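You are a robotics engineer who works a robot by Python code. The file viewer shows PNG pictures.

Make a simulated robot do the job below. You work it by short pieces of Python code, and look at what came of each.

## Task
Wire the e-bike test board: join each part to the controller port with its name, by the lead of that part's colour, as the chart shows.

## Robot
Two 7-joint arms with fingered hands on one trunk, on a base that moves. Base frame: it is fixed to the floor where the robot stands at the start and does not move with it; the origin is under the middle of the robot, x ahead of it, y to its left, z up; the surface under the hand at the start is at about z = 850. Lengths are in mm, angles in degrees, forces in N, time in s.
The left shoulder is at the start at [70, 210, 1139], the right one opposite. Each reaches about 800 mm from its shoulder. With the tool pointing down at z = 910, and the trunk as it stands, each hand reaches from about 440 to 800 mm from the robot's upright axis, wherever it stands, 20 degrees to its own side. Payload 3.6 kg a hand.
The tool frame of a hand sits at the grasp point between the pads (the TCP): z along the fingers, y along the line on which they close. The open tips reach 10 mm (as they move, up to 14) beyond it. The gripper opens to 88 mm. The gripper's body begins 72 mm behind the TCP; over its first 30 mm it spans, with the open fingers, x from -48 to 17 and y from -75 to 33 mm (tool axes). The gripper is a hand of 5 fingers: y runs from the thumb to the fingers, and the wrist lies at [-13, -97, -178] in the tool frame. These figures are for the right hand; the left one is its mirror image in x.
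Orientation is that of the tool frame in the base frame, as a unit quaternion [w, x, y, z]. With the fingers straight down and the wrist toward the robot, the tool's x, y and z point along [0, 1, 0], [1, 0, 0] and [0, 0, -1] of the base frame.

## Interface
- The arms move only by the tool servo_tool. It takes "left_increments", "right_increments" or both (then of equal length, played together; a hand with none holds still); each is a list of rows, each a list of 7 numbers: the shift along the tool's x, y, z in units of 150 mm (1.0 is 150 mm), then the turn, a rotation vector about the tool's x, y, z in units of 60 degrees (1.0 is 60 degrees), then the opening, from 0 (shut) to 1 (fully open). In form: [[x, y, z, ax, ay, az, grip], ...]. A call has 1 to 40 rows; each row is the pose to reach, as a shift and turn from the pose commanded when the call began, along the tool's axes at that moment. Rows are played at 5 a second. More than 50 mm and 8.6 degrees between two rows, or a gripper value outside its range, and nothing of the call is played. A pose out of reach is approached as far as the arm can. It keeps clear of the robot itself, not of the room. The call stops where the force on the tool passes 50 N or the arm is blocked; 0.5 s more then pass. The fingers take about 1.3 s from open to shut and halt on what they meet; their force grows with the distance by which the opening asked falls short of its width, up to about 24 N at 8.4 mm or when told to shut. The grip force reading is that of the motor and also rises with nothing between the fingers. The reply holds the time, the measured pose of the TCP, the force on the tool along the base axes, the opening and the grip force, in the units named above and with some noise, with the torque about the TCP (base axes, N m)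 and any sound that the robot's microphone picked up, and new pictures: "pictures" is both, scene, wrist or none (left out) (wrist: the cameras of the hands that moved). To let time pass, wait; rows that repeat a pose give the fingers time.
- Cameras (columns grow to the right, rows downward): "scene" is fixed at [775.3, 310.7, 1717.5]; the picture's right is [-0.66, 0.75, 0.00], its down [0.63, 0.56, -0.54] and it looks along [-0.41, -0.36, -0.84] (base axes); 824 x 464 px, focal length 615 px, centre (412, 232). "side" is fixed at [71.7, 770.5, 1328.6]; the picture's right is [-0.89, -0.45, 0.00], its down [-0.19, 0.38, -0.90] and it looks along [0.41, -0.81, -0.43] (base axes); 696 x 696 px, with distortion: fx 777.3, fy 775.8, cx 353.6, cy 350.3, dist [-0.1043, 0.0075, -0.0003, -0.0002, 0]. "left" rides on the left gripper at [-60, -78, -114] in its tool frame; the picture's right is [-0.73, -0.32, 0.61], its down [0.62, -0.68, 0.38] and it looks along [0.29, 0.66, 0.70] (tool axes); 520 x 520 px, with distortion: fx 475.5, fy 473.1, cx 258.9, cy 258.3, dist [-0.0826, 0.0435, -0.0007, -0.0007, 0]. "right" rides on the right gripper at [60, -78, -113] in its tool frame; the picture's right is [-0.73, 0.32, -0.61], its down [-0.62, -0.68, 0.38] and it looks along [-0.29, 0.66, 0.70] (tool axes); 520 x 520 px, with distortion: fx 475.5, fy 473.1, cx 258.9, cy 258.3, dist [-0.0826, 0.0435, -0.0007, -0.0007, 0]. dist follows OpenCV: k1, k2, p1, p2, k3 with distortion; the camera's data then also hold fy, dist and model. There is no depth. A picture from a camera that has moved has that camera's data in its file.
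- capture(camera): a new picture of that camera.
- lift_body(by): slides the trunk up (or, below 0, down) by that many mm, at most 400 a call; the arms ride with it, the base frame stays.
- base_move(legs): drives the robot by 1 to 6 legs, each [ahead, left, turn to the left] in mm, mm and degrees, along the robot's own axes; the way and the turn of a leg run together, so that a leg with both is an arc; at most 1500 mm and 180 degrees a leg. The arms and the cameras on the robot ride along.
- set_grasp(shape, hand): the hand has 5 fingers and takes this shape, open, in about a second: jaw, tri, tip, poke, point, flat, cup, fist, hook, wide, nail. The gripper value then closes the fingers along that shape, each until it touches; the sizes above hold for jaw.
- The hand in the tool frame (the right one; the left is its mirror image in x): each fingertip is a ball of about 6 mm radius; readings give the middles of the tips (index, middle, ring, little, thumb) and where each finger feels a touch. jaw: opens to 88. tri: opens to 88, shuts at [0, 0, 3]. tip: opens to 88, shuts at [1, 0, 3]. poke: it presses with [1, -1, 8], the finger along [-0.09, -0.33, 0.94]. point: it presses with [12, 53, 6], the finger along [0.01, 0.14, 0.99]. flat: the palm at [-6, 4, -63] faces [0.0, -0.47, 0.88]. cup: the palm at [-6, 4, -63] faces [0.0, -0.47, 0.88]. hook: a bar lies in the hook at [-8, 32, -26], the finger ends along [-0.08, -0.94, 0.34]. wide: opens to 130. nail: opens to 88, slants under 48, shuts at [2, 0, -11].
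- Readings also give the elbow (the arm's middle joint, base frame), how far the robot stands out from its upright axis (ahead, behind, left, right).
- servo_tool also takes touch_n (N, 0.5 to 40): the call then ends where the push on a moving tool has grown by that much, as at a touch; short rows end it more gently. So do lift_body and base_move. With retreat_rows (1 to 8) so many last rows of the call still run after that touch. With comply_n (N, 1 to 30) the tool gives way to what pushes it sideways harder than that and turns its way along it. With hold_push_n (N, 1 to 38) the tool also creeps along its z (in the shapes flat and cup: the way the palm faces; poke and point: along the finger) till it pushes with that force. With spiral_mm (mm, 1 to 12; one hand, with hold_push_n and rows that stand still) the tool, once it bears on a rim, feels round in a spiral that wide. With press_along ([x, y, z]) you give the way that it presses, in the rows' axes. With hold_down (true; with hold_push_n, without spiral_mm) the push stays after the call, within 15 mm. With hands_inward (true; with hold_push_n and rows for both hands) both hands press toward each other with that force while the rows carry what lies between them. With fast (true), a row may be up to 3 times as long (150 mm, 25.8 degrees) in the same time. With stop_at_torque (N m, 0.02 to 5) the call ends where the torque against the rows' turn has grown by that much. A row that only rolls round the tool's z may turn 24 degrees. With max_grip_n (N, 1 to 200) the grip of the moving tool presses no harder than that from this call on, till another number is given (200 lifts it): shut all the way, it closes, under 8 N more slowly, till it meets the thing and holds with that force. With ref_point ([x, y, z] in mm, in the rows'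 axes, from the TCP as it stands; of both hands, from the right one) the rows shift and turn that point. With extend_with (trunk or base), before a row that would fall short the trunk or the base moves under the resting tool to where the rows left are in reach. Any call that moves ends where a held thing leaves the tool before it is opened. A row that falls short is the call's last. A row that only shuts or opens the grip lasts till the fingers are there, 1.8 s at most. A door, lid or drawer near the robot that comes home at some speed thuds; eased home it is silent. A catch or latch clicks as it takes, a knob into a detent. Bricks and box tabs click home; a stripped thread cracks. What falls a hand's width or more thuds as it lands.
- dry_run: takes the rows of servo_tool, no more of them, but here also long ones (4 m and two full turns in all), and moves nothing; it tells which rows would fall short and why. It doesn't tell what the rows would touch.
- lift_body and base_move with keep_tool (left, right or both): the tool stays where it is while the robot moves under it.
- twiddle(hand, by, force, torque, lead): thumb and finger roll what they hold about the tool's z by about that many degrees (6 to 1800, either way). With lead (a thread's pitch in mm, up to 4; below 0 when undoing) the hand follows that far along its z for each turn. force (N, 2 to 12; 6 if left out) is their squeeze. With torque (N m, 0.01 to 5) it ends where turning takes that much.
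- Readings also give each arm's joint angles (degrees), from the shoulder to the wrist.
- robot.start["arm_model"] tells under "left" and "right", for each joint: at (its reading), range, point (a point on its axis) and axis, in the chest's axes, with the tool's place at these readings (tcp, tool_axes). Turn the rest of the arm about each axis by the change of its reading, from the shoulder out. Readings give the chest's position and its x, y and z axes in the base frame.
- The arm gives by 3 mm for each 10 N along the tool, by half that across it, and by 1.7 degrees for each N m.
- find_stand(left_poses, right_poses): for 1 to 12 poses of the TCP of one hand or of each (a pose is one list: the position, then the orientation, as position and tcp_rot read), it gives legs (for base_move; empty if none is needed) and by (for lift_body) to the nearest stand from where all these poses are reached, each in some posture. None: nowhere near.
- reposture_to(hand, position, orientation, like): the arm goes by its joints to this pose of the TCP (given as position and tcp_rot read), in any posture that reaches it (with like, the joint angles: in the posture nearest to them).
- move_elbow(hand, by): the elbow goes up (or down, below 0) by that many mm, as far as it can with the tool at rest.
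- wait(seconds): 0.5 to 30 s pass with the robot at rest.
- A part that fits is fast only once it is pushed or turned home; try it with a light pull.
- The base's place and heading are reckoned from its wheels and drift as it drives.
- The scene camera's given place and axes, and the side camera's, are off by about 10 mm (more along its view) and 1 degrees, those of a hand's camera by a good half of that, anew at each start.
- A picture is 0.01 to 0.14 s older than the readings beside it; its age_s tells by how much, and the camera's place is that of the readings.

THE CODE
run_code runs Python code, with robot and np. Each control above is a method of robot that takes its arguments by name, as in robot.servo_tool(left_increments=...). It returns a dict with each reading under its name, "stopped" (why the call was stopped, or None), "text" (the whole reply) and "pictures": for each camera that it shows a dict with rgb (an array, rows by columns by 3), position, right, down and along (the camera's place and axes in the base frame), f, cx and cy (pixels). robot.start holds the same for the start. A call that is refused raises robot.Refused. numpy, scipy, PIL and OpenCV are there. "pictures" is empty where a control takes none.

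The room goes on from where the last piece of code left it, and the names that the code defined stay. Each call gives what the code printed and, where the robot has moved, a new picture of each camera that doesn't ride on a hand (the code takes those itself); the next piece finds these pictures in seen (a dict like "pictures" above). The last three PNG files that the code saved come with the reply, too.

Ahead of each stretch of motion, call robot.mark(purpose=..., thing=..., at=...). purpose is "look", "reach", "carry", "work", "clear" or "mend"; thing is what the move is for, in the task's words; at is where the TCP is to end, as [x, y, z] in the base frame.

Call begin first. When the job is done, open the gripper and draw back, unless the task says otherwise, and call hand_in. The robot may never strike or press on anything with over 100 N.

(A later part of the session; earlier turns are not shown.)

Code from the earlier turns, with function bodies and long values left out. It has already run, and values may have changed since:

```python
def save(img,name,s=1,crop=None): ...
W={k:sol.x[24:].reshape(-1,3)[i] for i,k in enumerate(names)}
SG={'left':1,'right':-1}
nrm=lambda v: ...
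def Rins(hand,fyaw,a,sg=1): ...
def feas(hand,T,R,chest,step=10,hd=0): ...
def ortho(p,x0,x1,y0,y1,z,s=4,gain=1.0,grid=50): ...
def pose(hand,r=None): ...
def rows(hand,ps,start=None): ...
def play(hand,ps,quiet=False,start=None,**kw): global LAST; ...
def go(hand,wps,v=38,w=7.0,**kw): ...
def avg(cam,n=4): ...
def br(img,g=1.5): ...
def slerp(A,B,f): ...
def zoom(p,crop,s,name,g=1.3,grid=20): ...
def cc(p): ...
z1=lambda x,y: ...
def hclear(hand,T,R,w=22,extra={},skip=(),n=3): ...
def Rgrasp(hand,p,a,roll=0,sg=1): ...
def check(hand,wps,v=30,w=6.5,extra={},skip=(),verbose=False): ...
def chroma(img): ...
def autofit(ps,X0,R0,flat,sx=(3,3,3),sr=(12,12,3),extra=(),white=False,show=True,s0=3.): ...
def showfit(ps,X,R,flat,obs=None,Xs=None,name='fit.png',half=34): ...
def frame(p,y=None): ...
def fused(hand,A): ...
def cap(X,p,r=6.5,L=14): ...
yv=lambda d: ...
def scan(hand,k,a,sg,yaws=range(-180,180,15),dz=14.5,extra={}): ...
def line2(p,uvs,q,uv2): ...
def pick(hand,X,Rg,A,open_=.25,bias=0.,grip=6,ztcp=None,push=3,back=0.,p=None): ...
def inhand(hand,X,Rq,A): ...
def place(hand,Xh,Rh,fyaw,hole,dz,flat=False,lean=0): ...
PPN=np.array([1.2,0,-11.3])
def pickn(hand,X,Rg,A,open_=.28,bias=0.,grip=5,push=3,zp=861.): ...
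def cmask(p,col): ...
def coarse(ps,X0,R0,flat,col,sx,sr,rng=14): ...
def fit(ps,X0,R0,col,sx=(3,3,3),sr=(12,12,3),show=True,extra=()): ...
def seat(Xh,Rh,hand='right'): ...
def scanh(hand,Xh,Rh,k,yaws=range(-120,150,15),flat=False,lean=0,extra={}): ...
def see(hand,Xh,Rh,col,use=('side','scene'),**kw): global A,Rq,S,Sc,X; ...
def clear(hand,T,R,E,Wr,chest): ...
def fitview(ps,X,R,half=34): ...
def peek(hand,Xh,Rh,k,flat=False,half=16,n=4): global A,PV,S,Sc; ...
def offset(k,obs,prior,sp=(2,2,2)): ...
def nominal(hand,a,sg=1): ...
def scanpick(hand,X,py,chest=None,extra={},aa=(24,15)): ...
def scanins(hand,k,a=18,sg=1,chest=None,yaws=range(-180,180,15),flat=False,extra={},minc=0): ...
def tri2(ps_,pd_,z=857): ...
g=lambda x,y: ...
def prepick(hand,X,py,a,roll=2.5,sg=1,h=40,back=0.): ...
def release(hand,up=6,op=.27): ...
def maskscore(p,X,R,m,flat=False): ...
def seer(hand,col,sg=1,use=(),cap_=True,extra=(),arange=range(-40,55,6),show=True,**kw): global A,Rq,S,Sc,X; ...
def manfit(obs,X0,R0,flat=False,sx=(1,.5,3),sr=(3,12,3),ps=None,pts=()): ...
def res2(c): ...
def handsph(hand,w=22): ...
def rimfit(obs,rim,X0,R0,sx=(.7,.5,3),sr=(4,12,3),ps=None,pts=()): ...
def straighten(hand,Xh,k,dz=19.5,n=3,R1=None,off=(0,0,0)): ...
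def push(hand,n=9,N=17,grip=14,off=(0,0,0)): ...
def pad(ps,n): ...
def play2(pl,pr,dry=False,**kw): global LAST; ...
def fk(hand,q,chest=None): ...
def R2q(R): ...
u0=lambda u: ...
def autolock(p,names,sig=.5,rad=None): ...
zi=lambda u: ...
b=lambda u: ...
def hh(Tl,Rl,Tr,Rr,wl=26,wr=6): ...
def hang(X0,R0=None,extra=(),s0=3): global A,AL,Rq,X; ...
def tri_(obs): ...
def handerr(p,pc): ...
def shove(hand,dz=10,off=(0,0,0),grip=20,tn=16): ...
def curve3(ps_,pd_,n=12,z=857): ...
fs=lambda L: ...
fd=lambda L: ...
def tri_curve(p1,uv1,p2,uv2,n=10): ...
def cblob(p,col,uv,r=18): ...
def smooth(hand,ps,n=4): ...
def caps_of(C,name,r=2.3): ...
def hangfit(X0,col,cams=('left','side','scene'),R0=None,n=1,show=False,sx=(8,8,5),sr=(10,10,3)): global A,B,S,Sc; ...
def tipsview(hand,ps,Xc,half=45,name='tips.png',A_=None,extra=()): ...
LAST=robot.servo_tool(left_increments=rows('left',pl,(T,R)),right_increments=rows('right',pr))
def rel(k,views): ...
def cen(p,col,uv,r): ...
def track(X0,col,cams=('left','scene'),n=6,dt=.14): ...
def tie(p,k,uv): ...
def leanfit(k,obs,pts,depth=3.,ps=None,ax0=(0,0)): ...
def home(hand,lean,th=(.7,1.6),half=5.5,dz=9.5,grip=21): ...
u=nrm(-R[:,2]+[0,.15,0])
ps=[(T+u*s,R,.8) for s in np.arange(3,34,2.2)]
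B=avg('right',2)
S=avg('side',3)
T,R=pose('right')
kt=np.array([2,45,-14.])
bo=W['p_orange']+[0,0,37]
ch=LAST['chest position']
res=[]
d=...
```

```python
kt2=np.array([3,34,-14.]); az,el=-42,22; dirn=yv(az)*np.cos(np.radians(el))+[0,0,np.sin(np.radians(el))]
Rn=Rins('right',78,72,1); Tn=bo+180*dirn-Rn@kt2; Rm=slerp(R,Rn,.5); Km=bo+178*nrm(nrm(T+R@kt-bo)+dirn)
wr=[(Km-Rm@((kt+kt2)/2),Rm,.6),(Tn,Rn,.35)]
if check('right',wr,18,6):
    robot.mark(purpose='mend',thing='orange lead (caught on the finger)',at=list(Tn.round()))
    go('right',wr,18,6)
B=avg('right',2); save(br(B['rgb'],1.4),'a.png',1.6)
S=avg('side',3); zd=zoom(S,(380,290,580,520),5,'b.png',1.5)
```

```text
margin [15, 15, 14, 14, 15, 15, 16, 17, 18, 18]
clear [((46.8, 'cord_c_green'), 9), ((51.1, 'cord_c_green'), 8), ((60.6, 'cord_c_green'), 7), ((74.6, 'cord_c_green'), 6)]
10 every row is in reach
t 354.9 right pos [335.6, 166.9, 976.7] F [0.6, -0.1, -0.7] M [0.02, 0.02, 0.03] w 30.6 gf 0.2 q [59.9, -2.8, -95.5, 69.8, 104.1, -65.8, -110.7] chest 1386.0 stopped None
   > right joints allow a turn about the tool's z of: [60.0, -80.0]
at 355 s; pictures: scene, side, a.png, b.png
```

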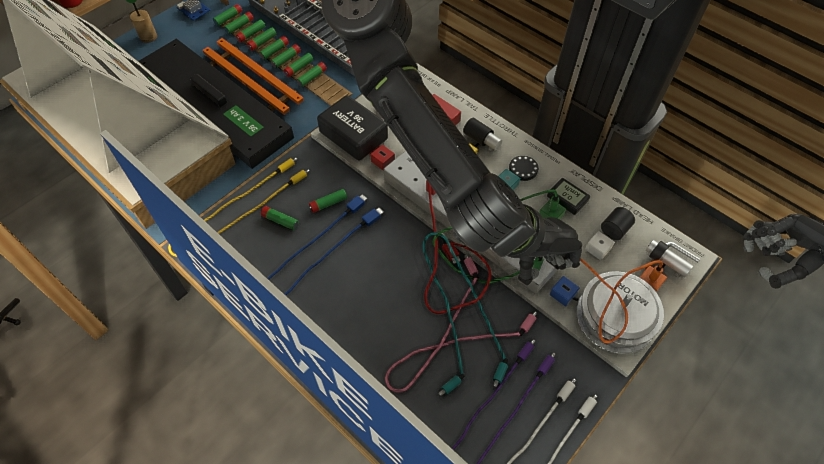

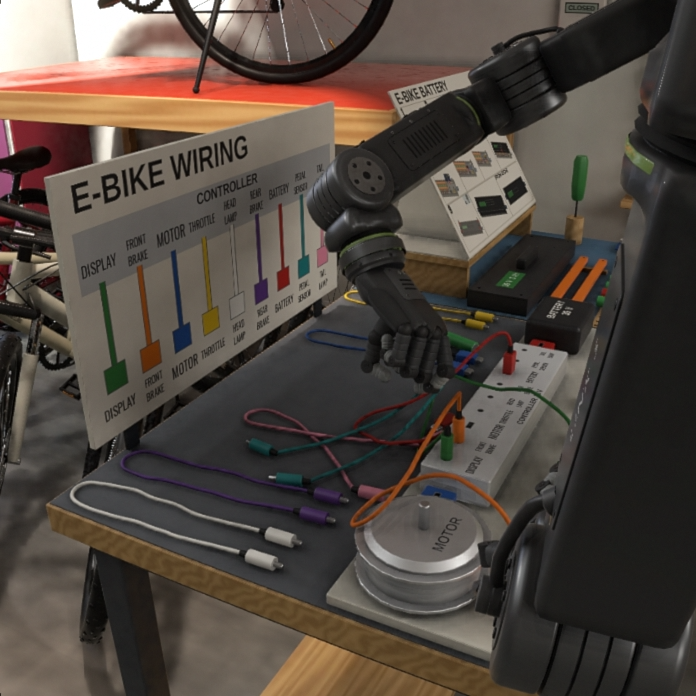

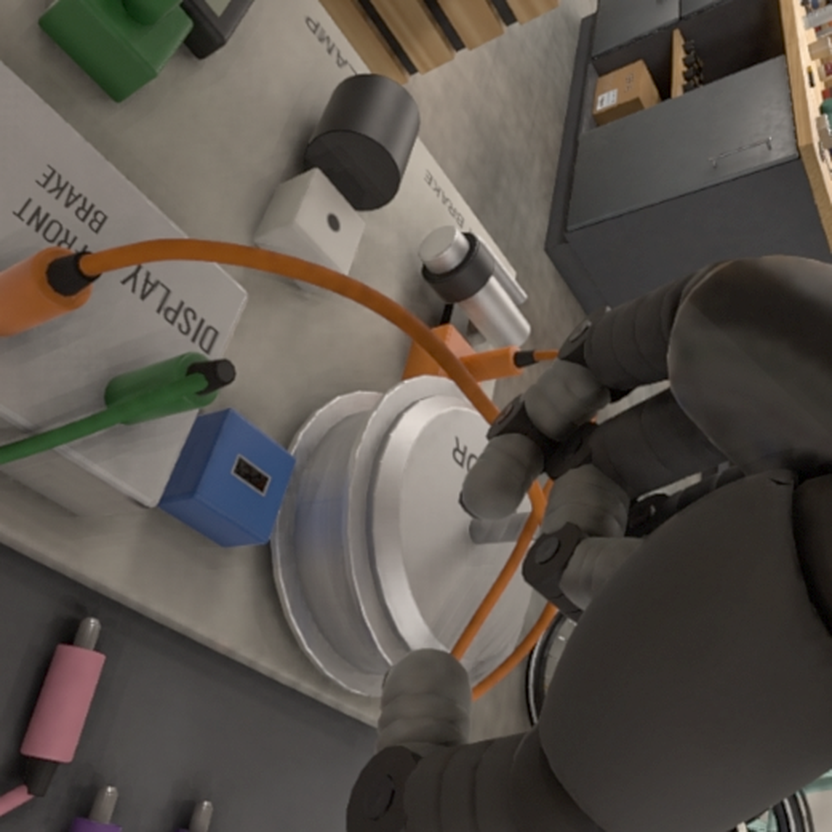

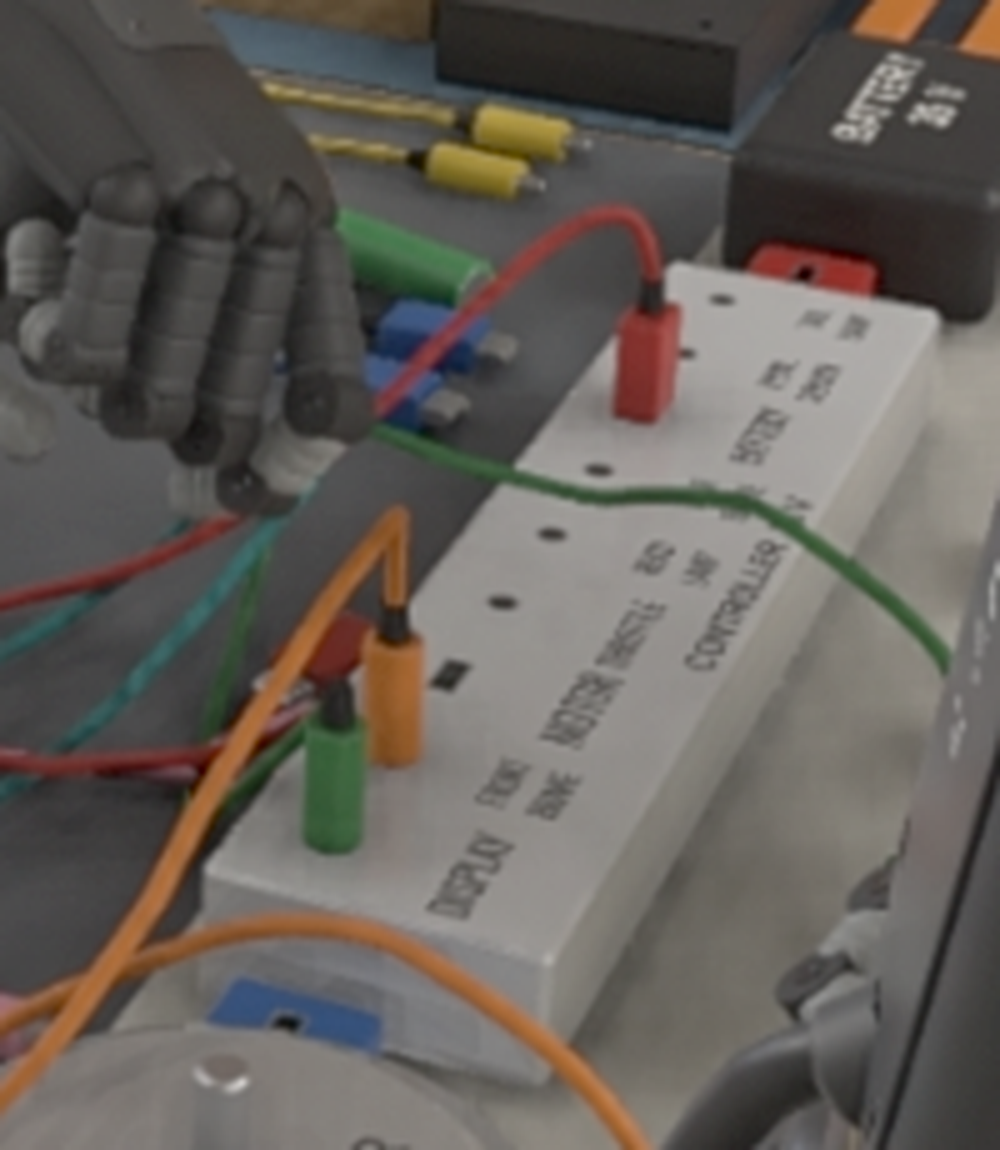

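```python
S=avg('side',8);Sc=avg('scene',8)
zs=zoom(Sc,(370,200,560,410),6,'a.png',1.6)
zd=zoom(S,(230,340,490,520),6,'b.png',1.6)
save(ortho(cc(Sc),310,600,-120,260,857,4,1.6),'c.png')
```

```text
at 355 s; pictures: a.png, b.png, c.png
```

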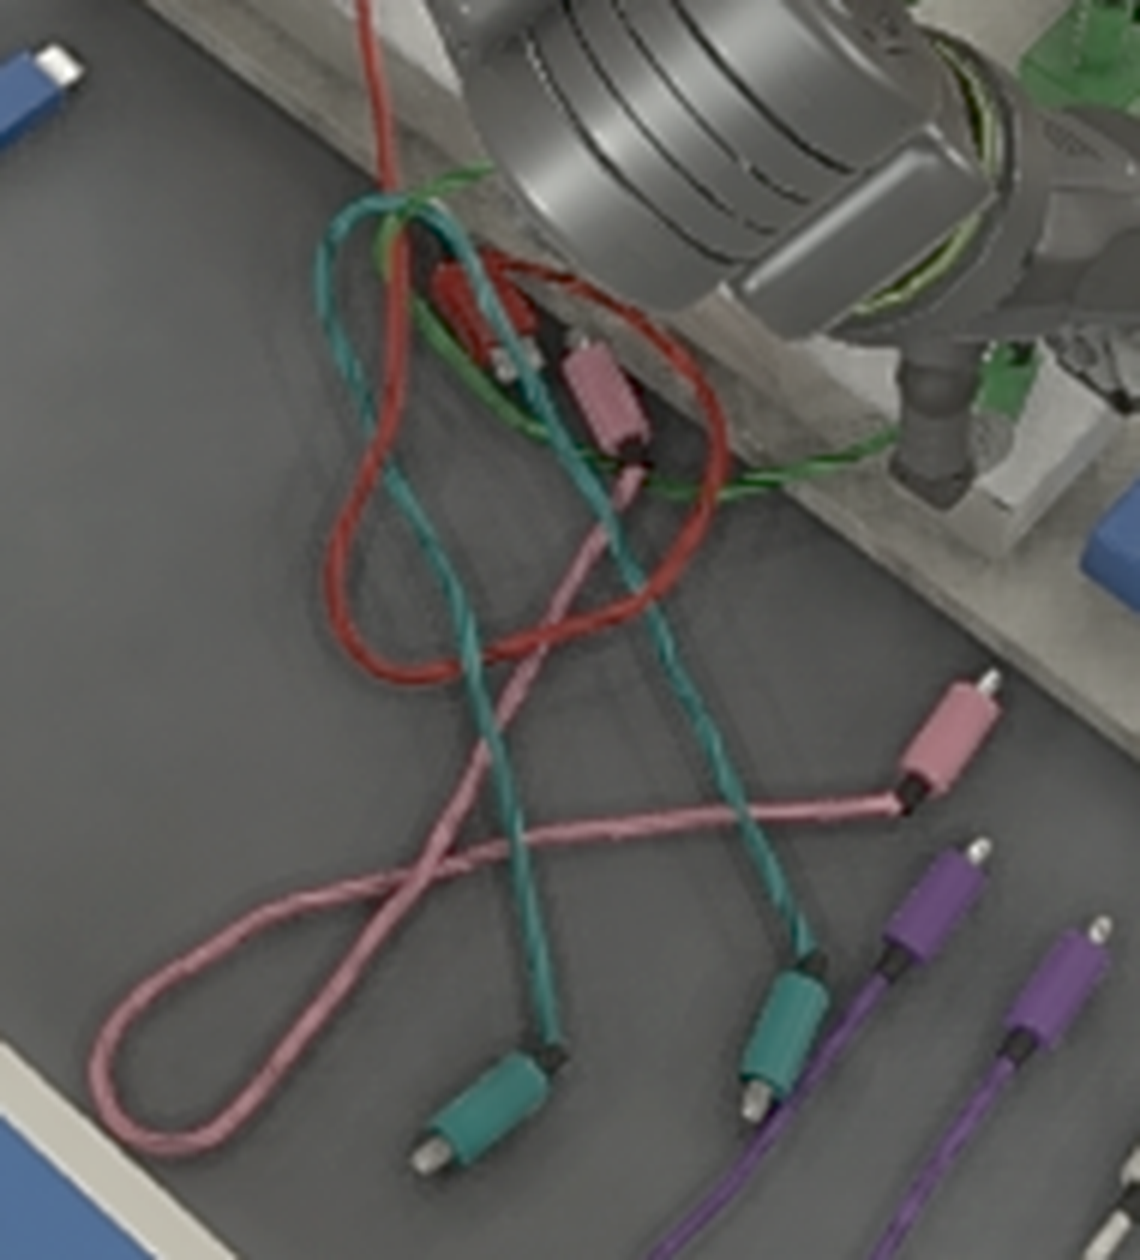

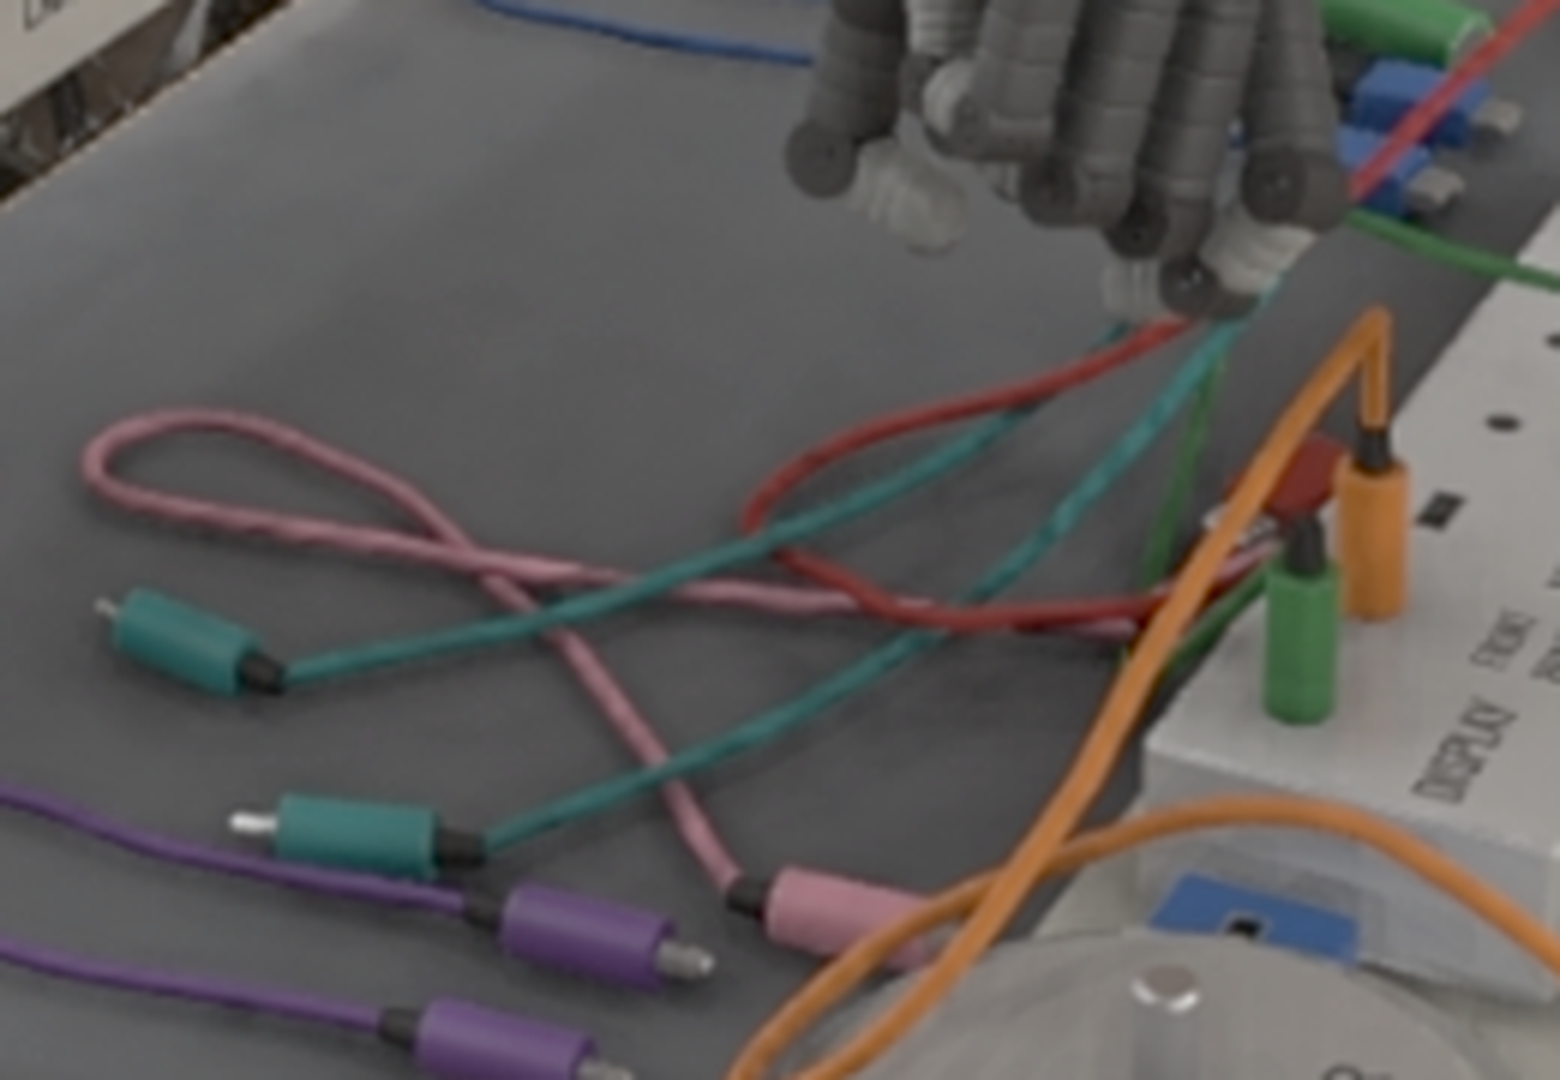

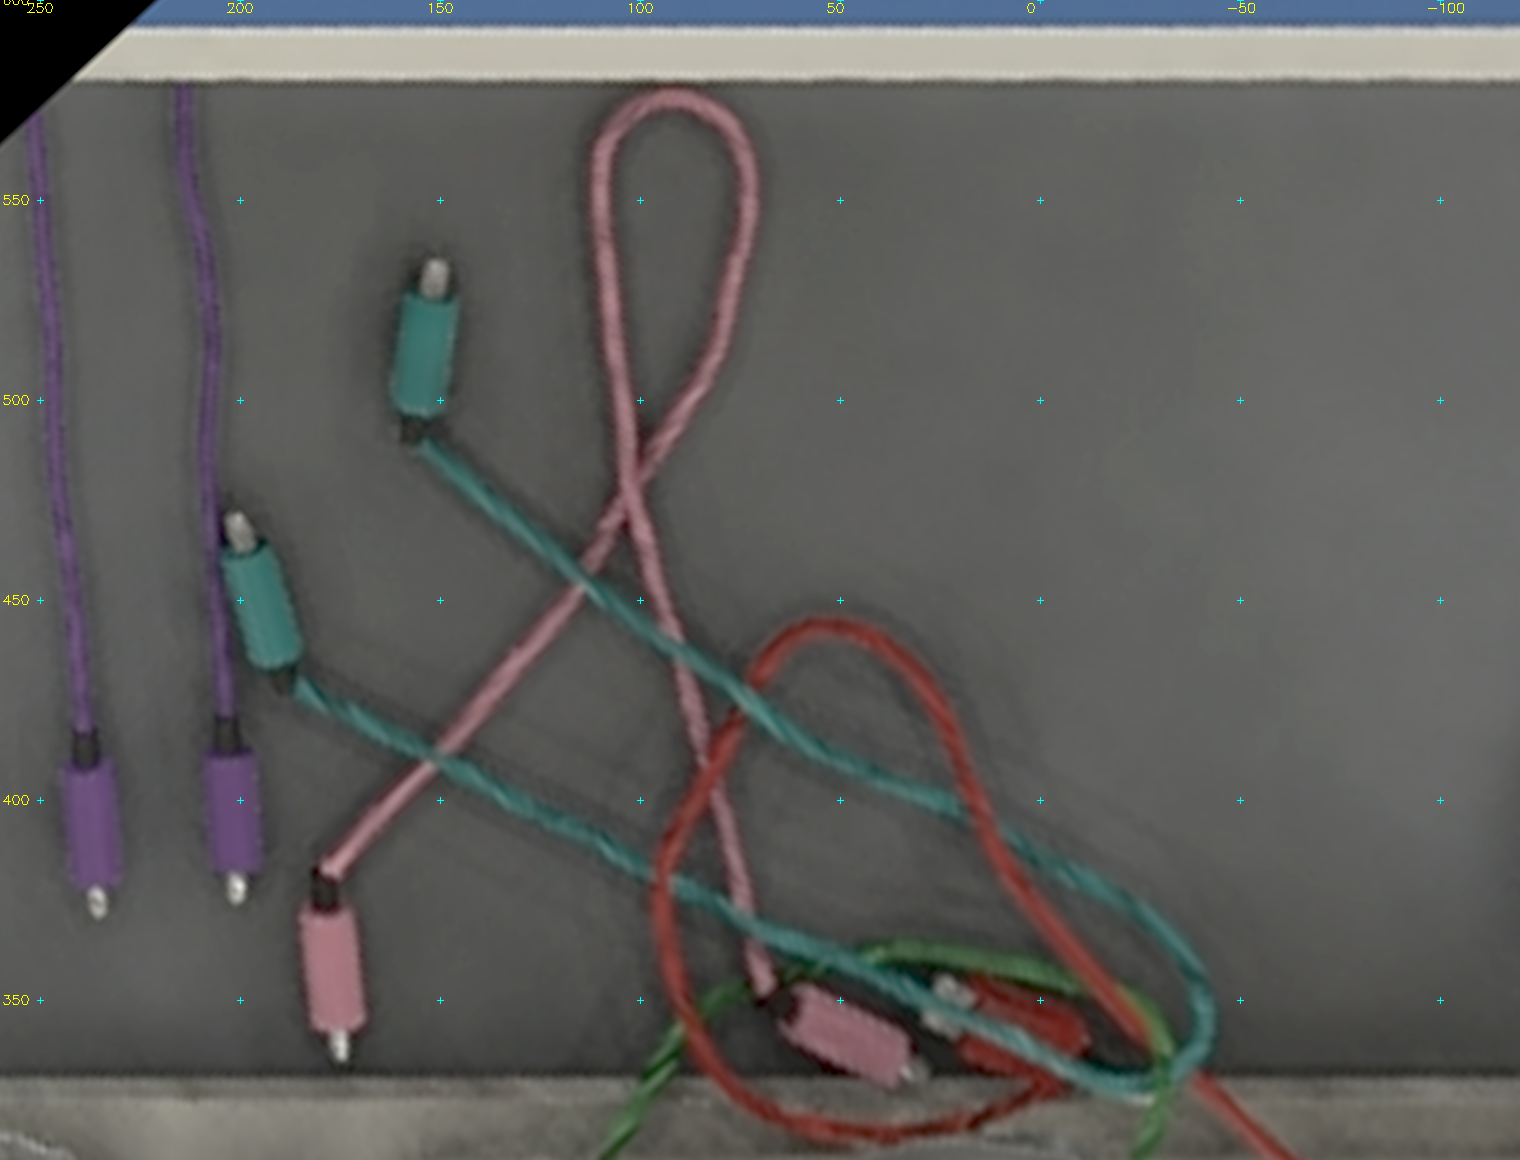

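```python
def lying(x,y,yaw,col,ps=None,show=False,z=856.6):
    flat=col in('red','blue'); R0=frame(yv(yaw),np.cross([0,0,1.],yv(yaw)))
    X,R=autofit(ps or [S,Sc],np.array([x,y,z]),R0,flat,sx=(.4,3,3),sr=(6,1,3),white=col=='white',show=show,s0=2.)
    return X,np.degrees(np.arctan2(R[1,2],R[0,2]))
print(frame(yv(0),np.array([0,1.,0])))
L={}
L['te1']=lying(511,153,-6,'teal'); L['te2']=lying(448,194,16,'teal'); L['pk2']=lying(357,177,186,'pink')
print(L)
for nm in('te1','te2'):
    X,py=L[nm]
    for h in('left','right'):
        for dy in(-25,0,25):
            out=[]
            for a in(10,25):
                Rg=Rgrasp(h,yv(py+dy),a,0,1); Tg=np.array([X[0],X[1],861.])-Rg@(PPN*[-SG[h],1,1]); out.append(int(min(feas(h,Tg,Rg,ch,12)[0],feas(h,Tg+[0,0,60],Rg,ch,12)[0])))
            print(nm,h,dy,out)
```

```text
[[ 0.  0.  1.]
 [ 0.  1.  0.]
 [-1.  0.  0.]]
autofit [ 0.14  1.09 -0.07  2.68  0.64  0.11] n [21, 24] medres 0.74 X [511.04 154.09 856.46] axis [ 0.99 -0.15 -0.01] tip [534.76 150.47 856.19]
autofit [-0.3   0.39  0.38 -0.73  0.07  0.  ] n [21, 23] medres 1.32 X [448.25 194.48 856.9 ] axis [ 0.96  0.29 -0.  ] tip [471.24 201.39 856.87]
autofit [ 0.04  0.26 -1.88  0.33  0.36  0.01] n [15, 21] medres 0.35 X [358.9  176.94 856.56] axis [-1.   -0.1  -0.01] tip [335.01 174.57 856.41]
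{'te1': (array([511.04, 154.09, 856.46]), np.float64(-8.683112320618841)), 'te2': (array([448.25, 194.48, 856.9 ]), np.float64(16.726210126027233)), 'pk2': (array([358.9 , 176.94, 856.56]), np.float64(-174.33220212383173))}
te1 left -25 [10, 17]
te1 left 0 [6, 7]
te1 left 25 [2, 0]
te1 right -25 [-99, -99]
te1 right 0 [-99, -99]
te1 right 25 [-99, -99]
te2 left -25 [4, 4]
te2 left 0 [2, 0]
te2 left 25 [2, 0]
te2 right -25 [-99, -99]
te2 right 0 [-99, -99]
te2 right 25 [-99, -99]
at 355 s; pictures: none, as the robot has not moved
```

```python
for k in('c_teal','c_pink','c_purple','c_white','c_yellow','p_teal','p_pink','p_purple','p_yellow','p_white'):
    for h in('left','right'): scanins(h,k,29,1,yaws=range(-135,136,15),minc=1)
```

```text
left c_teal sg 1 a 29 30:m7 c4 ctl
right c_teal sg 1 a 29 15:m27 c1 in_c_red | 75:m29 c4 ctl | 90:m17 c4 ctl | 105:m9 c4 ctl | 120:m2 c4 ctl
left c_pink sg 1 a 29 -30:m38 c1 in_c_red | -15:m35 c4 ctl | 0:m30 c4 ctl | 15:m22 c4 ctl | 30:m7 c4 ctl
right c_pink sg 1 a 29 -45:m26 c4 ctl | -30:m24 c4 ctl | -15:m24 c4 ctl | 0:m25 c4 ctl | 15:m29 c4 ctl | 75:m23 c4 ctl | 90:m15 c4 ctl | 105:m5 c4 ctl | 120:m0 c4 ctl
left c_purple sg 1 a 29 -120:m2 c4 ctl | -105:m16 c4 ctl | -90:m29 c4 ctl | -75:m38 c4 ctl | -30:m34 c4 ctl
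right c_purple sg 1 a 29 -60:m0 c4 ctl | -45:m13 c4 ctl | -30:m27 c4 ctl | 60:m38 c1 in_c_red
left c_white sg 1 a 29 -120:m3 c4 ctl | -105:m15 c4 ctl | -90:m27 c4 ctl | -30:m32 c4 ctl | -15:m30 c4 ctl | 15:m33 c4 ctl | 30:m21 c4 ctl | 45:m5 c4 ctl
right c_white sg 1 a 29 -45:m6 c4 ctl | -30:m23 c4 ctl | -15:m30 c4 ctl | 0:m28 c4 ctl | 15:m28 c4 ctl | 30:m31 c1 in_c_red
left c_yellow sg 1 a 29 -120:m3 c3 in_c_orange | -105:m13 c1 in_c_orange | -30:m30 c4 in_c_orange | -15:m28 c4 ctl | 15:m29 c4 ctl | 30:m25 c4 ctl | 45:m7 c4 ctl
right c_yellow sg 1 a 29 -45:m3 c4 ctl | -30:m19 c4 ctl | -15:m34 c4 ctl | 0:m31 c4 ctl | 15:m30 c4 ctl | 30:m32 c4 ctl | 90:m29 c4 ctl | 105:m16 c4 ctl | 120:m3 c4 ctl
left p_teal sg 1 a 29 -135:m11 c2 ctl | -30:m27 c1 hl | -15:m7 c21 disp
right p_teal sg 1 a 29 15:m22 c18 thr | 30:m26 c3 thr | 45:m27 c3 tail | 60:m27 c1 p_pink | 135:m9 c2 ctl
left p_pink sg 1 a 29 -60:m27 c1 p_teal | -45:m27 c8 thr
right p_pink sg 1 a 29 -45:m16 c12 tail | -30:m22 c14 tail | -15:m26 c17 tail | 0:m27 c15 tail | 15:m27 c9 rb | 45:m27 c6 rb | 60:m27 c10 tail | 75:m27 c6 batt
left p_purple sg 1 a 29 -60:m15 c1 p_yellow | -30:m13 c1 thr | -15:m7 c7 rb
right p_purple sg 1 a 29 -120:m1 c1 p_yellow | -90:m12 c3 rb | -75:m11 c3 rb | -60:m13 c4 rb | -45:m12 c5 rb | -30:m20 c7 rb | -15:m20 c10 rb | 0:m27 c9 rb | 15:m27 c7 rb | 30:m27 c5 rb | 45:m26 c4 rb | 60:m21 c4 rb | 75:m15 c4 rb | 90:m9 c5 rb | 105:m6 c4 batt | 120:m2 c1 batt
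left p_yellow sg 1 a 29 -60:m27 c1 p_green | -45:m27 c4 thr | -30:m27 c5 thr
right p_yellow sg 1 a 29 -15:m25 c9 thr | 0:m25 c8 thr | 15:m25 c7 thr | 60:m27 c1 p_purple | 135:m9 c2 ctl
left p_white sg 1 a 29 0:m27 c1 hl | 15:m26 c6 hl
right p_white sg 1 a 29
at 355 s; pictures: none, as the robot has not moved
```

```python
for a in(35,45):
    for k in('c_teal','c_pink'): scanins('right',k,a,-1,yaws=range(60,181,10),minc=-1)
    scanins('left','p_teal',a,-1,yaws=range(-160,-40,10),minc=-1); scanins('right','p_teal',a,-1,yaws=range(40,181,10),minc=-1)
for nm in('te1','te2'):
    X,py=L[nm]
    for h in('left','right'):
        print(nm,h,[(a,int(feas(h,np.array([X[0],X[1],861.])-Rgrasp(h,yv(py),a,0,-1)@(PPN*[-SG[h],1,1]),Rgrasp(h,yv(py),a,0,-1),ch,12)[0])) for a in(25,35,45)])
print(handsph('right',14).round(0))
```

```text
right c_teal sg -1 a 35 150:m34 c0 ctl | 160:m27 c1 ctl
right c_pink sg -1 a 35 150:m29 c0 ctl | 160:m22 c1 ctl | 170:m17 c2 ctl | 180:m11 c0 ctl
left p_teal sg -1 a 35 
right p_teal sg -1 a 35 80:m11 c5 p_yellow | 90:m28 c7 board | 100:m28 c7 board | 110:m29 c7 board | 120:m30 c1 ctl
right c_teal sg -1 a 45 130:m38 c0 ctl | 140:m42 c1 ctl | 150:m41 c3 ctl | 160:m34 c0 in_c_red
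right c_pink sg -1 a 45 60:m21 c0 p_red | 70:m22 c0 p_red | 80:m24 c2 p_red | 90:m26 c0 ctl | 100:m29 c0 ctl | 110:m33 c0 ctl | 120:m36 c0 ctl | 130:m40 c1 ctl | 140:m40 c1 ctl | 150:m37 c3 ctl | 160:m32 c4 ctl | 170:m27 c5 ctl | 180:m20 c2 ctl
left p_teal sg -1 a 45 -90:m17 c3 in_p_green
right p_teal sg -1 a 45 80:m1 c14 board | 90:m23 c14 board | 100:m23 c14 board | 110:m23 c13 ctl | 120:m25 c5 ctl | 130:m26 c0 ctl
te1 left [(25, 50), (35, 46), (45, 28)]
te1 right [(25, 11), (35, 13), (45, 13)]
te2 left [(25, 52), (35, 46), (45, 28)]
te2 right [(25, 10), (35, 14), (45, 16)]
[[   2.   11.  -10.    6.]
 [   3.   15.  -12.    6.]
 [   3.   19.  -12.    6.]
 [   3.   23.  -14.    6.]
 [   3.   23.  -14.    6.]
 [   4.   25.  -18.    7.]
 [   4.   26.  -23.    7.]
 [   5.   27.  -28.    8.]
 [   5.   27.  -28.    8.]
 [   6.   25.  -39.    9.]
 [   7.   24.  -51.   10.]
 [   8.   22.  -62.   11.]
 [   2.  -15.  -12.    7.]
 [   1.  -21.  -14.    7.]
 [   1.  -27.  -16.    7.]
 [   0.  -33.  -18.    7.]
 [   0.  -33.  -18.    7.]
 [   1.  -35.  -28.    8.]
 [   2.  -37.  -38.    9.]
 [   2.  -38.  -48.   10.]
 [   2.  -38.  -48.   10.]
 [   1.  -39.  -56.   12.]
 [   1.  -41.  -64.   15.]
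 [   0.  -42.  -72.   17.]
 [  -8.   22.  -62.   10.]
 [  -8.   22.  -49.    9.]
 [  -8.   23.  -35.    9.]
 [  -8.   23.  -22.    8.]
 [  -8.   23.  -22.    8.]
 [  -8.   16.  -23.    8.]
 [  -8.   10.  -23.    7.]
 [  -8.    3.  -24.    7.]
 [  -8.    3.  -24.    7.]
 [  -8.    1.  -29.    7.]
 [  -8.   -2.  -35.    7.]
 [  -8.   -4.  -40.    7.]
 [ -23.   22.  -63.   10.]
 [ -23.   22.  -51.    9.]
 [ -23.   21.  -38.    9.]
 [ -23.   21.  -26.    8.]
 [ -23.   21.  -26.    8.]
 [ -23.   14.  -27.    8.]
 [ -22.    7.  -28.    7.]
 [ -22.    0.  -29.    7.]
 [ -22.    0.  -29.    7.]
 [ -22.   -2.  -35.    7.]
 [ -21.   -5.  -41.    7.]
 [ -21.   -7.  -47.    7.]
 [ -38.   19.  -65.   10.]
 [ -38.   19.  -54.    9.]
 [ -39.   18.  -42.    9.]
 [ -39.   18.  -31.    8.]
 [ -39.   18.  -31.    8.]
 [ -38.   11.  -33.    8.]
 [ -36.    4.  -34.    7.]
 [ -35.   -3.  -36.    7.]
 [ -35.   -3.  -36.    7.]
 [ -33.   -4.  -41.    7.]
 [ -32.   -6.  -47.    7.]
 [ -30.   -7.  -52.    7.]
 [   3.   12.  -68.   14.]
 [   3.   -4.  -80.   15.]
 [   3.  -19.  -93.   17.]
 [   3.  -35. -105.   18.]
 [ -33.   10.  -70.   14.]
 [ -30.   -5.  -82.   15.]
 [ -28.  -20.  -93.   17.]
 [ -25.  -35. -105.   18.]
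 [ -12.  -52. -118.   40.]
 [ -12.  -67. -138.   41.]
 [ -12.  -82. -158.   43.]
 [ -12.  -97. -178.   44.]
 [  30.  -62. -122.    6.]
 [  41.  -70. -122.    8.]
 [  53.  -79. -123.    9.]
 [  64.  -87. -123.   11.]
 [  64.  -87. -123.   11.]
 [  66.  -91. -128.   11.]
 [  68.  -96. -132.   11.]
 [  70. -100. -137.   11.]]
at 355 s; pictures: none, as the robot has not moved
```

```python
X,py=L['te1']; Tp,Rg=prepick('right',X,py,38,roll=0,sg=-1,h=42); print(Tp,Rg[:,2])
print(hclear('right',Tp-[0,0,42],Rg,25,{},(),3))
T,R=pose('right'); wr=[((420,150,985),slerp(R,Rg,.55),.3),(Tp+[-5,0,20],Rg,.28),(Tp,Rg,.28)]
if check('right',wr,24,7):
    robot.mark(purpose='reach',thing='teal plug',at=list((Tp-[0,0,42]).round()))
    go('right',wr,24,7)
    B=avg('right'); X,py=lying(X[0],X[1],py,'teal',[B],True); print(X,py,LAST['right_fingertips'])
    save(br(B['rgb'],1.4),'a.png',1.6)
```

```text
[518.85 152.9  894.83] [ 0.61 -0.09 -0.79]
[(3.2, 'mat'), (45.9, 'ctl'), (56.9, 'board')]
margin [19, 24, 26, 29, 31, 32, 33, 33, 33, 31, 29, 26, 23, 21, 20]
clear [((45.2, 'mat'), 14), ((48.6, 'cord_c_green'), 0), ((53.3, 'mat'), 13), ((53.6, 'cord_c_green'), 1)]
15 every row is in reach
t 358.7 right pos [517.0, 150.5, 893.7] F [-0.1, 0.2, -0.3] M [0.03, 0.03, -0.03] w 26.6 gf 0.1 q [39.0, -3.1, -80.5, 56.5, 3.4, -28.2, -5.3] chest 1387.6 stopped None
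   > right joints allow a turn about the tool's z of: [20.0, -50.0]
autofit [ 0.59  0.28  2.29 -1.6   1.26 -0.15] n [42] medres 0.32 X [513.35 154.03 856.01] axis [ 0.99 -0.12 -0.02] tip [537.16 151.07 855.48]
[513.35 154.03 856.01] -7.085206301048244 [[0.9, 19.1, -10.5], [-8.0, -3.3, -40.0], [-20.9, -5.4, -45.1], [-31.4, -7.1, -52.3], [1.2, -20.5, -11.6]]
at 359 s; pictures: scene, side, fit.png, a.png
```

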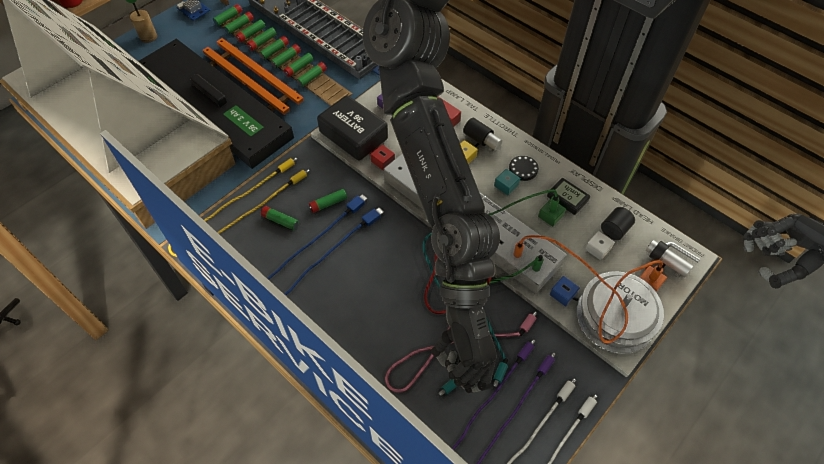

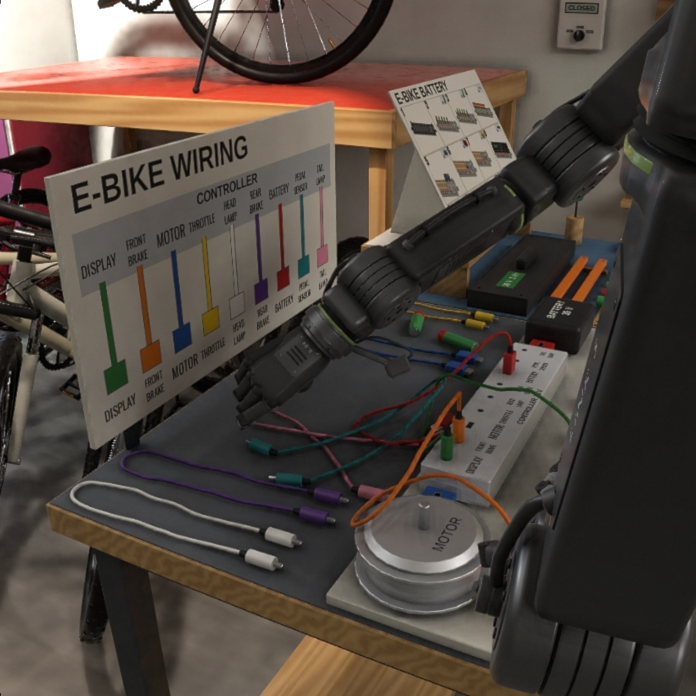

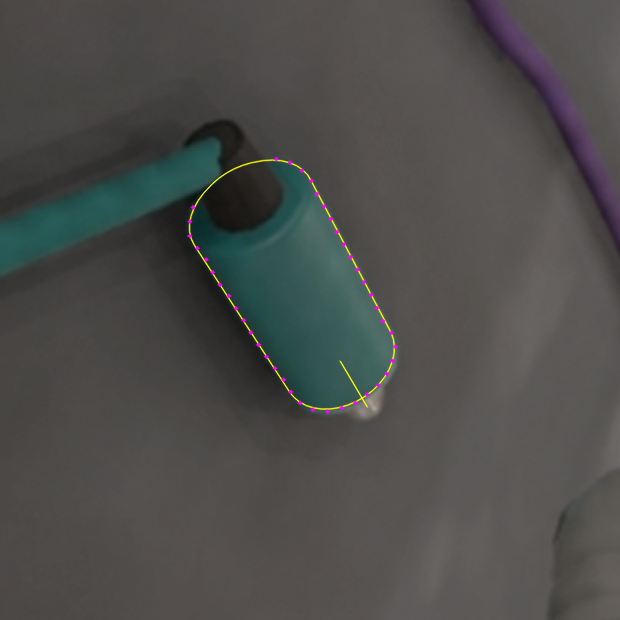

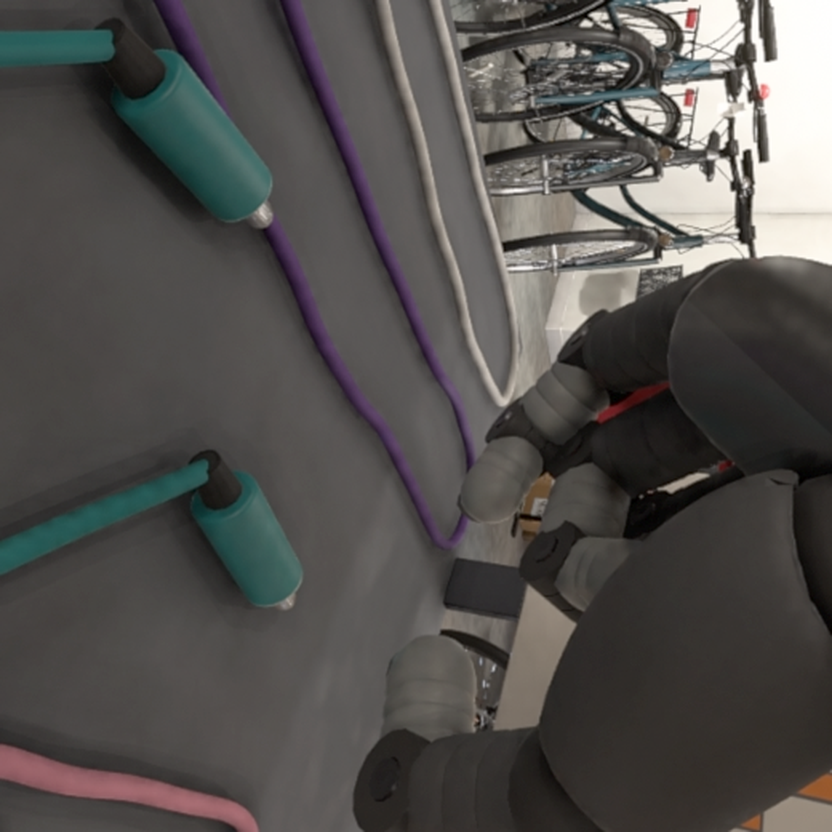

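```python
_,Rg=prepick('right',X,py,38,roll=2,sg=-1); tp=np.array(LAST['right_fingertips'])[[0,4]]; print((tp@Rg.T)[:,2])
pickn('right',X-yv(py)*1.5,Rg,B,grip=6)
print(LAST['right_fingertips'])
B=avg('right');S=avg('side',6);Sc=avg('scene',6)
X2,Rq=autofit([B],X,frame(yv(py),np.cross([0,0,1.],yv(py))),False,sx=(1,2,2),sr=(4,4,3),s0=2.,show=False)
T,R=fused('right',B); Xh,Rh=inhand('right',X2,Rq,dict(T=T,R=R)); seat(Xh,Rh,'right'); print(Xh,Rh[:,2]); showfit([B,S,Sc],X2,Rq,False)
```

```text
[7.05 9.11]
t 361.5 right pos [522.0, 154.5, 849.3] F [-0.2, -0.4, 0.1] M [-0.01, 0.02, -0.01] w 26.6 gf 0.1 q [39.0, -11.5, -83.0, 36.0, 1.7, -16.5, -3.7] chest 1387.1 stopped None
   > left_mean force: [0.03, -0.14, 0.2]
   > right_mean force: [0.33, -0.11, -0.13]
   > right joints allow a turn about the tool's z of: [0.0, 0.0]
t 363.5 right pos [521.5, 154.1, 849.2] F [-1.2, -0.1, 2.2] M [0.02, 0.06, -0.02] w 9.6 gf 5.7 q [38.9, -11.4, -83.0, 36.1, 1.8, -16.4, -3.8] chest 1387.1 stopped None
   > left_mean force: [-0.24, -0.07, 0.24]
   > right_mean force: [0.06, 0.53, 2.28]
   > right_touch: [[3.4, 4.5, -8.0], -, -, -, [1.9, -8.0, -11.0]]
   > right joints allow a turn about the tool's z of: [0.0, 0.0]
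[[3.3, 9.4, -10.5], [-6.7, -2.9, -46.8], [-20.5, -5.9, -53.1], [-30.0, -7.3, -57.6], [2.2, -12.7, -12.4]]
autofit [-0.39  2.75  0.35  3.26 -0.08 -0.  ] n [26] medres 0.36 X [514.03 156.71 856.4 ] axis [ 0.98 -0.18  0.  ] tip [537.64 152.4  856.43]
a 38.0 tips along pin [-2.75 -2.  ] plug axis beyond tips [-0.34  2.65]
[ 1.4   1.33 -9.08] [-0.79 -0.05  0.62]
at 364 s; pictures: scene, side, fit.png
```

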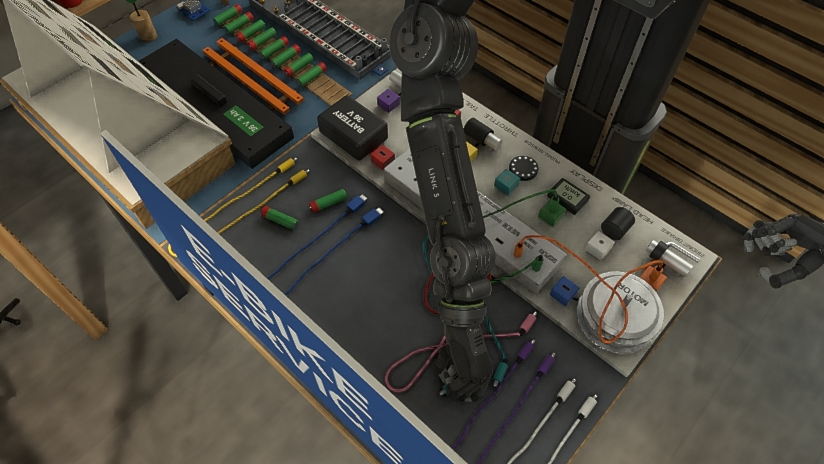

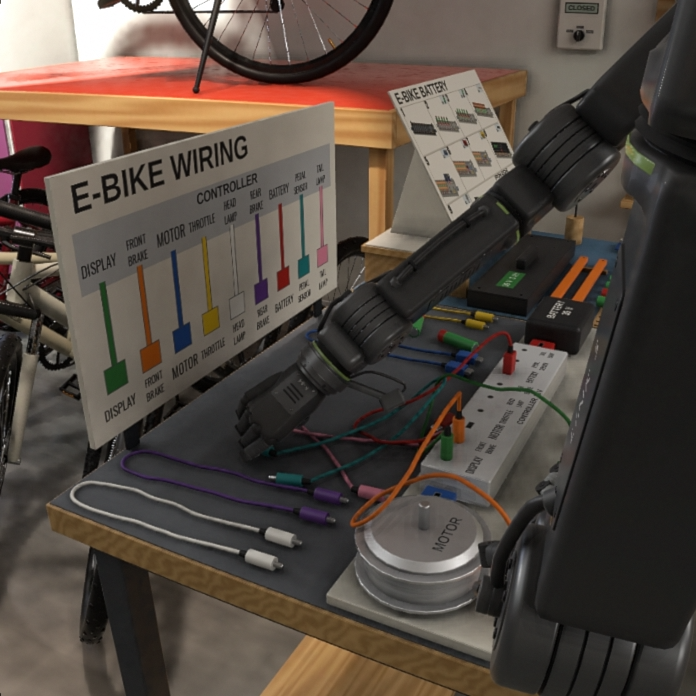

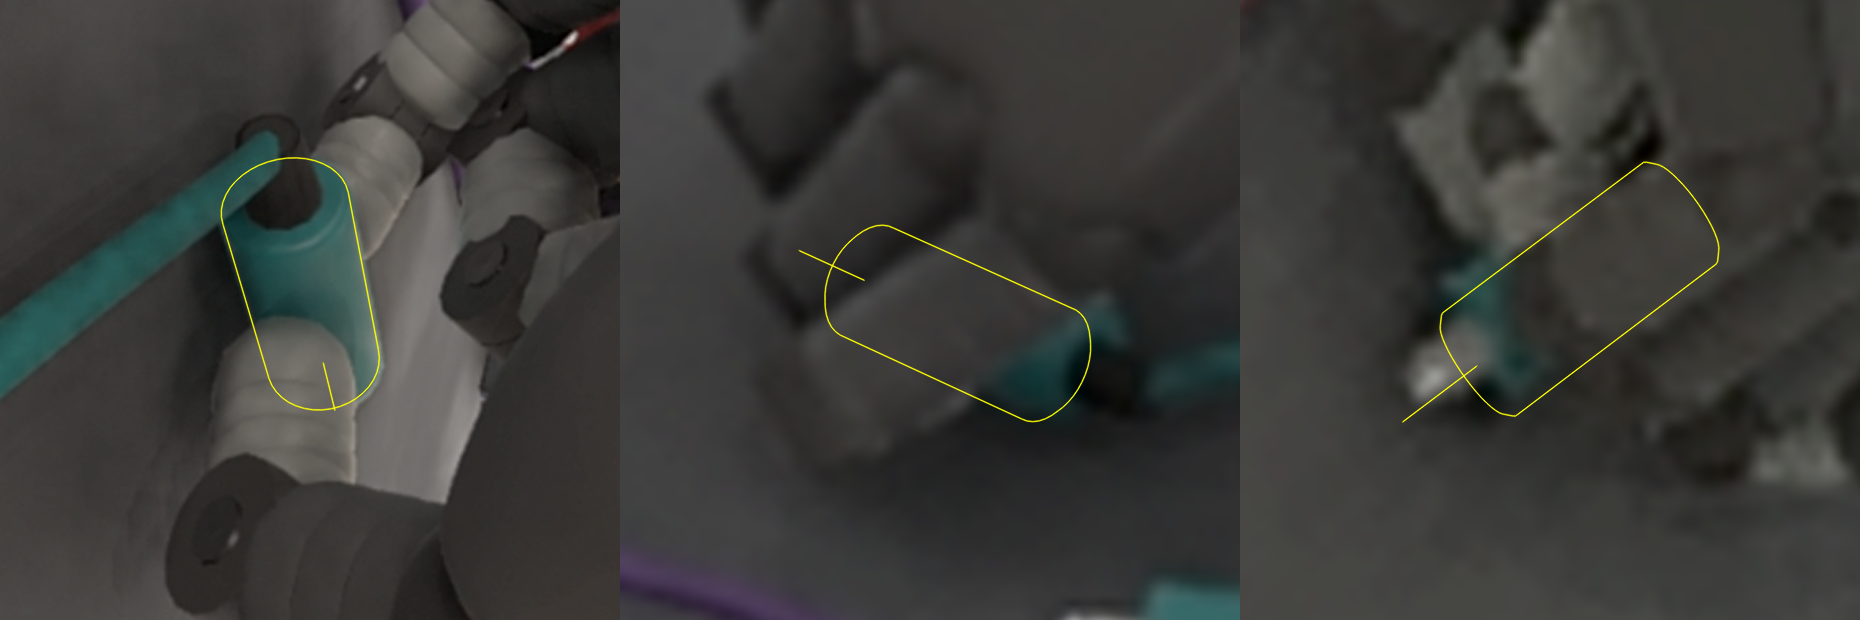

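```python
import re
def touchmid(hand):
    l=[x for x in LAST['text'].split('\n') if x.startswith(hand+'_touch')]
    v=re.findall(r'\[([-\d.]+), ([-\d.]+), ([-\d.]+)\]',l[0]) if l else []
    return np.array(v,float)
tm=touchmid('right'); print(tm)
p=nrm(Rh[:,2]); Xh=np.array([2.65,-1.75,-9.7])+2.3*p; Rh=frame(p,np.array([0,1.,0]))
k='c_teal'; R1=Rins('right',148,47,-1); ball=Xh+21.3*p; T1=W[k]+[0,0,10]-R1@ball; T,R=fused('right',B)
print('lean',np.degrees(np.arccos(-(R1@p)[2])),hclear('right',T1-[0,0,21],R1,10,{},(k,),3))
wr=[(T+[-6,-6,28],R,0),(np.array([440,20,965])-slerp(R,R1,.45)@Xh,slerp(R,R1,.45),0),(np.array([340,-112,975])-slerp(R,R1,.95)@Xh,slerp(R,R1,.95),0),(T1+[3,-2,16],R1,0),(T1,R1,0)]
check('right',wr,36,7.5,skip=(k,))
```

```text
[[  3.4   4.5  -8. ]
 [  1.9  -8.  -11. ]]
lean 9.392882535471534 [(3.3, 'in_c_red'), (4.4, 'ctl'), (13.8, 'cord_c_red')]
margin [16, 24, 31, 38, 44, 47, 46, 45, 44, 44, 44, 41, 40, 40, 42]
clear [((4.0, 'in_c_red'), 14), ((12.3, 'cord_c_red'), 13), ((15.6, 'mat'), 0), ((29.9, 'cord_c_red'), 12)]
15 every row is in reach
at 364 s; pictures: scene, side
```

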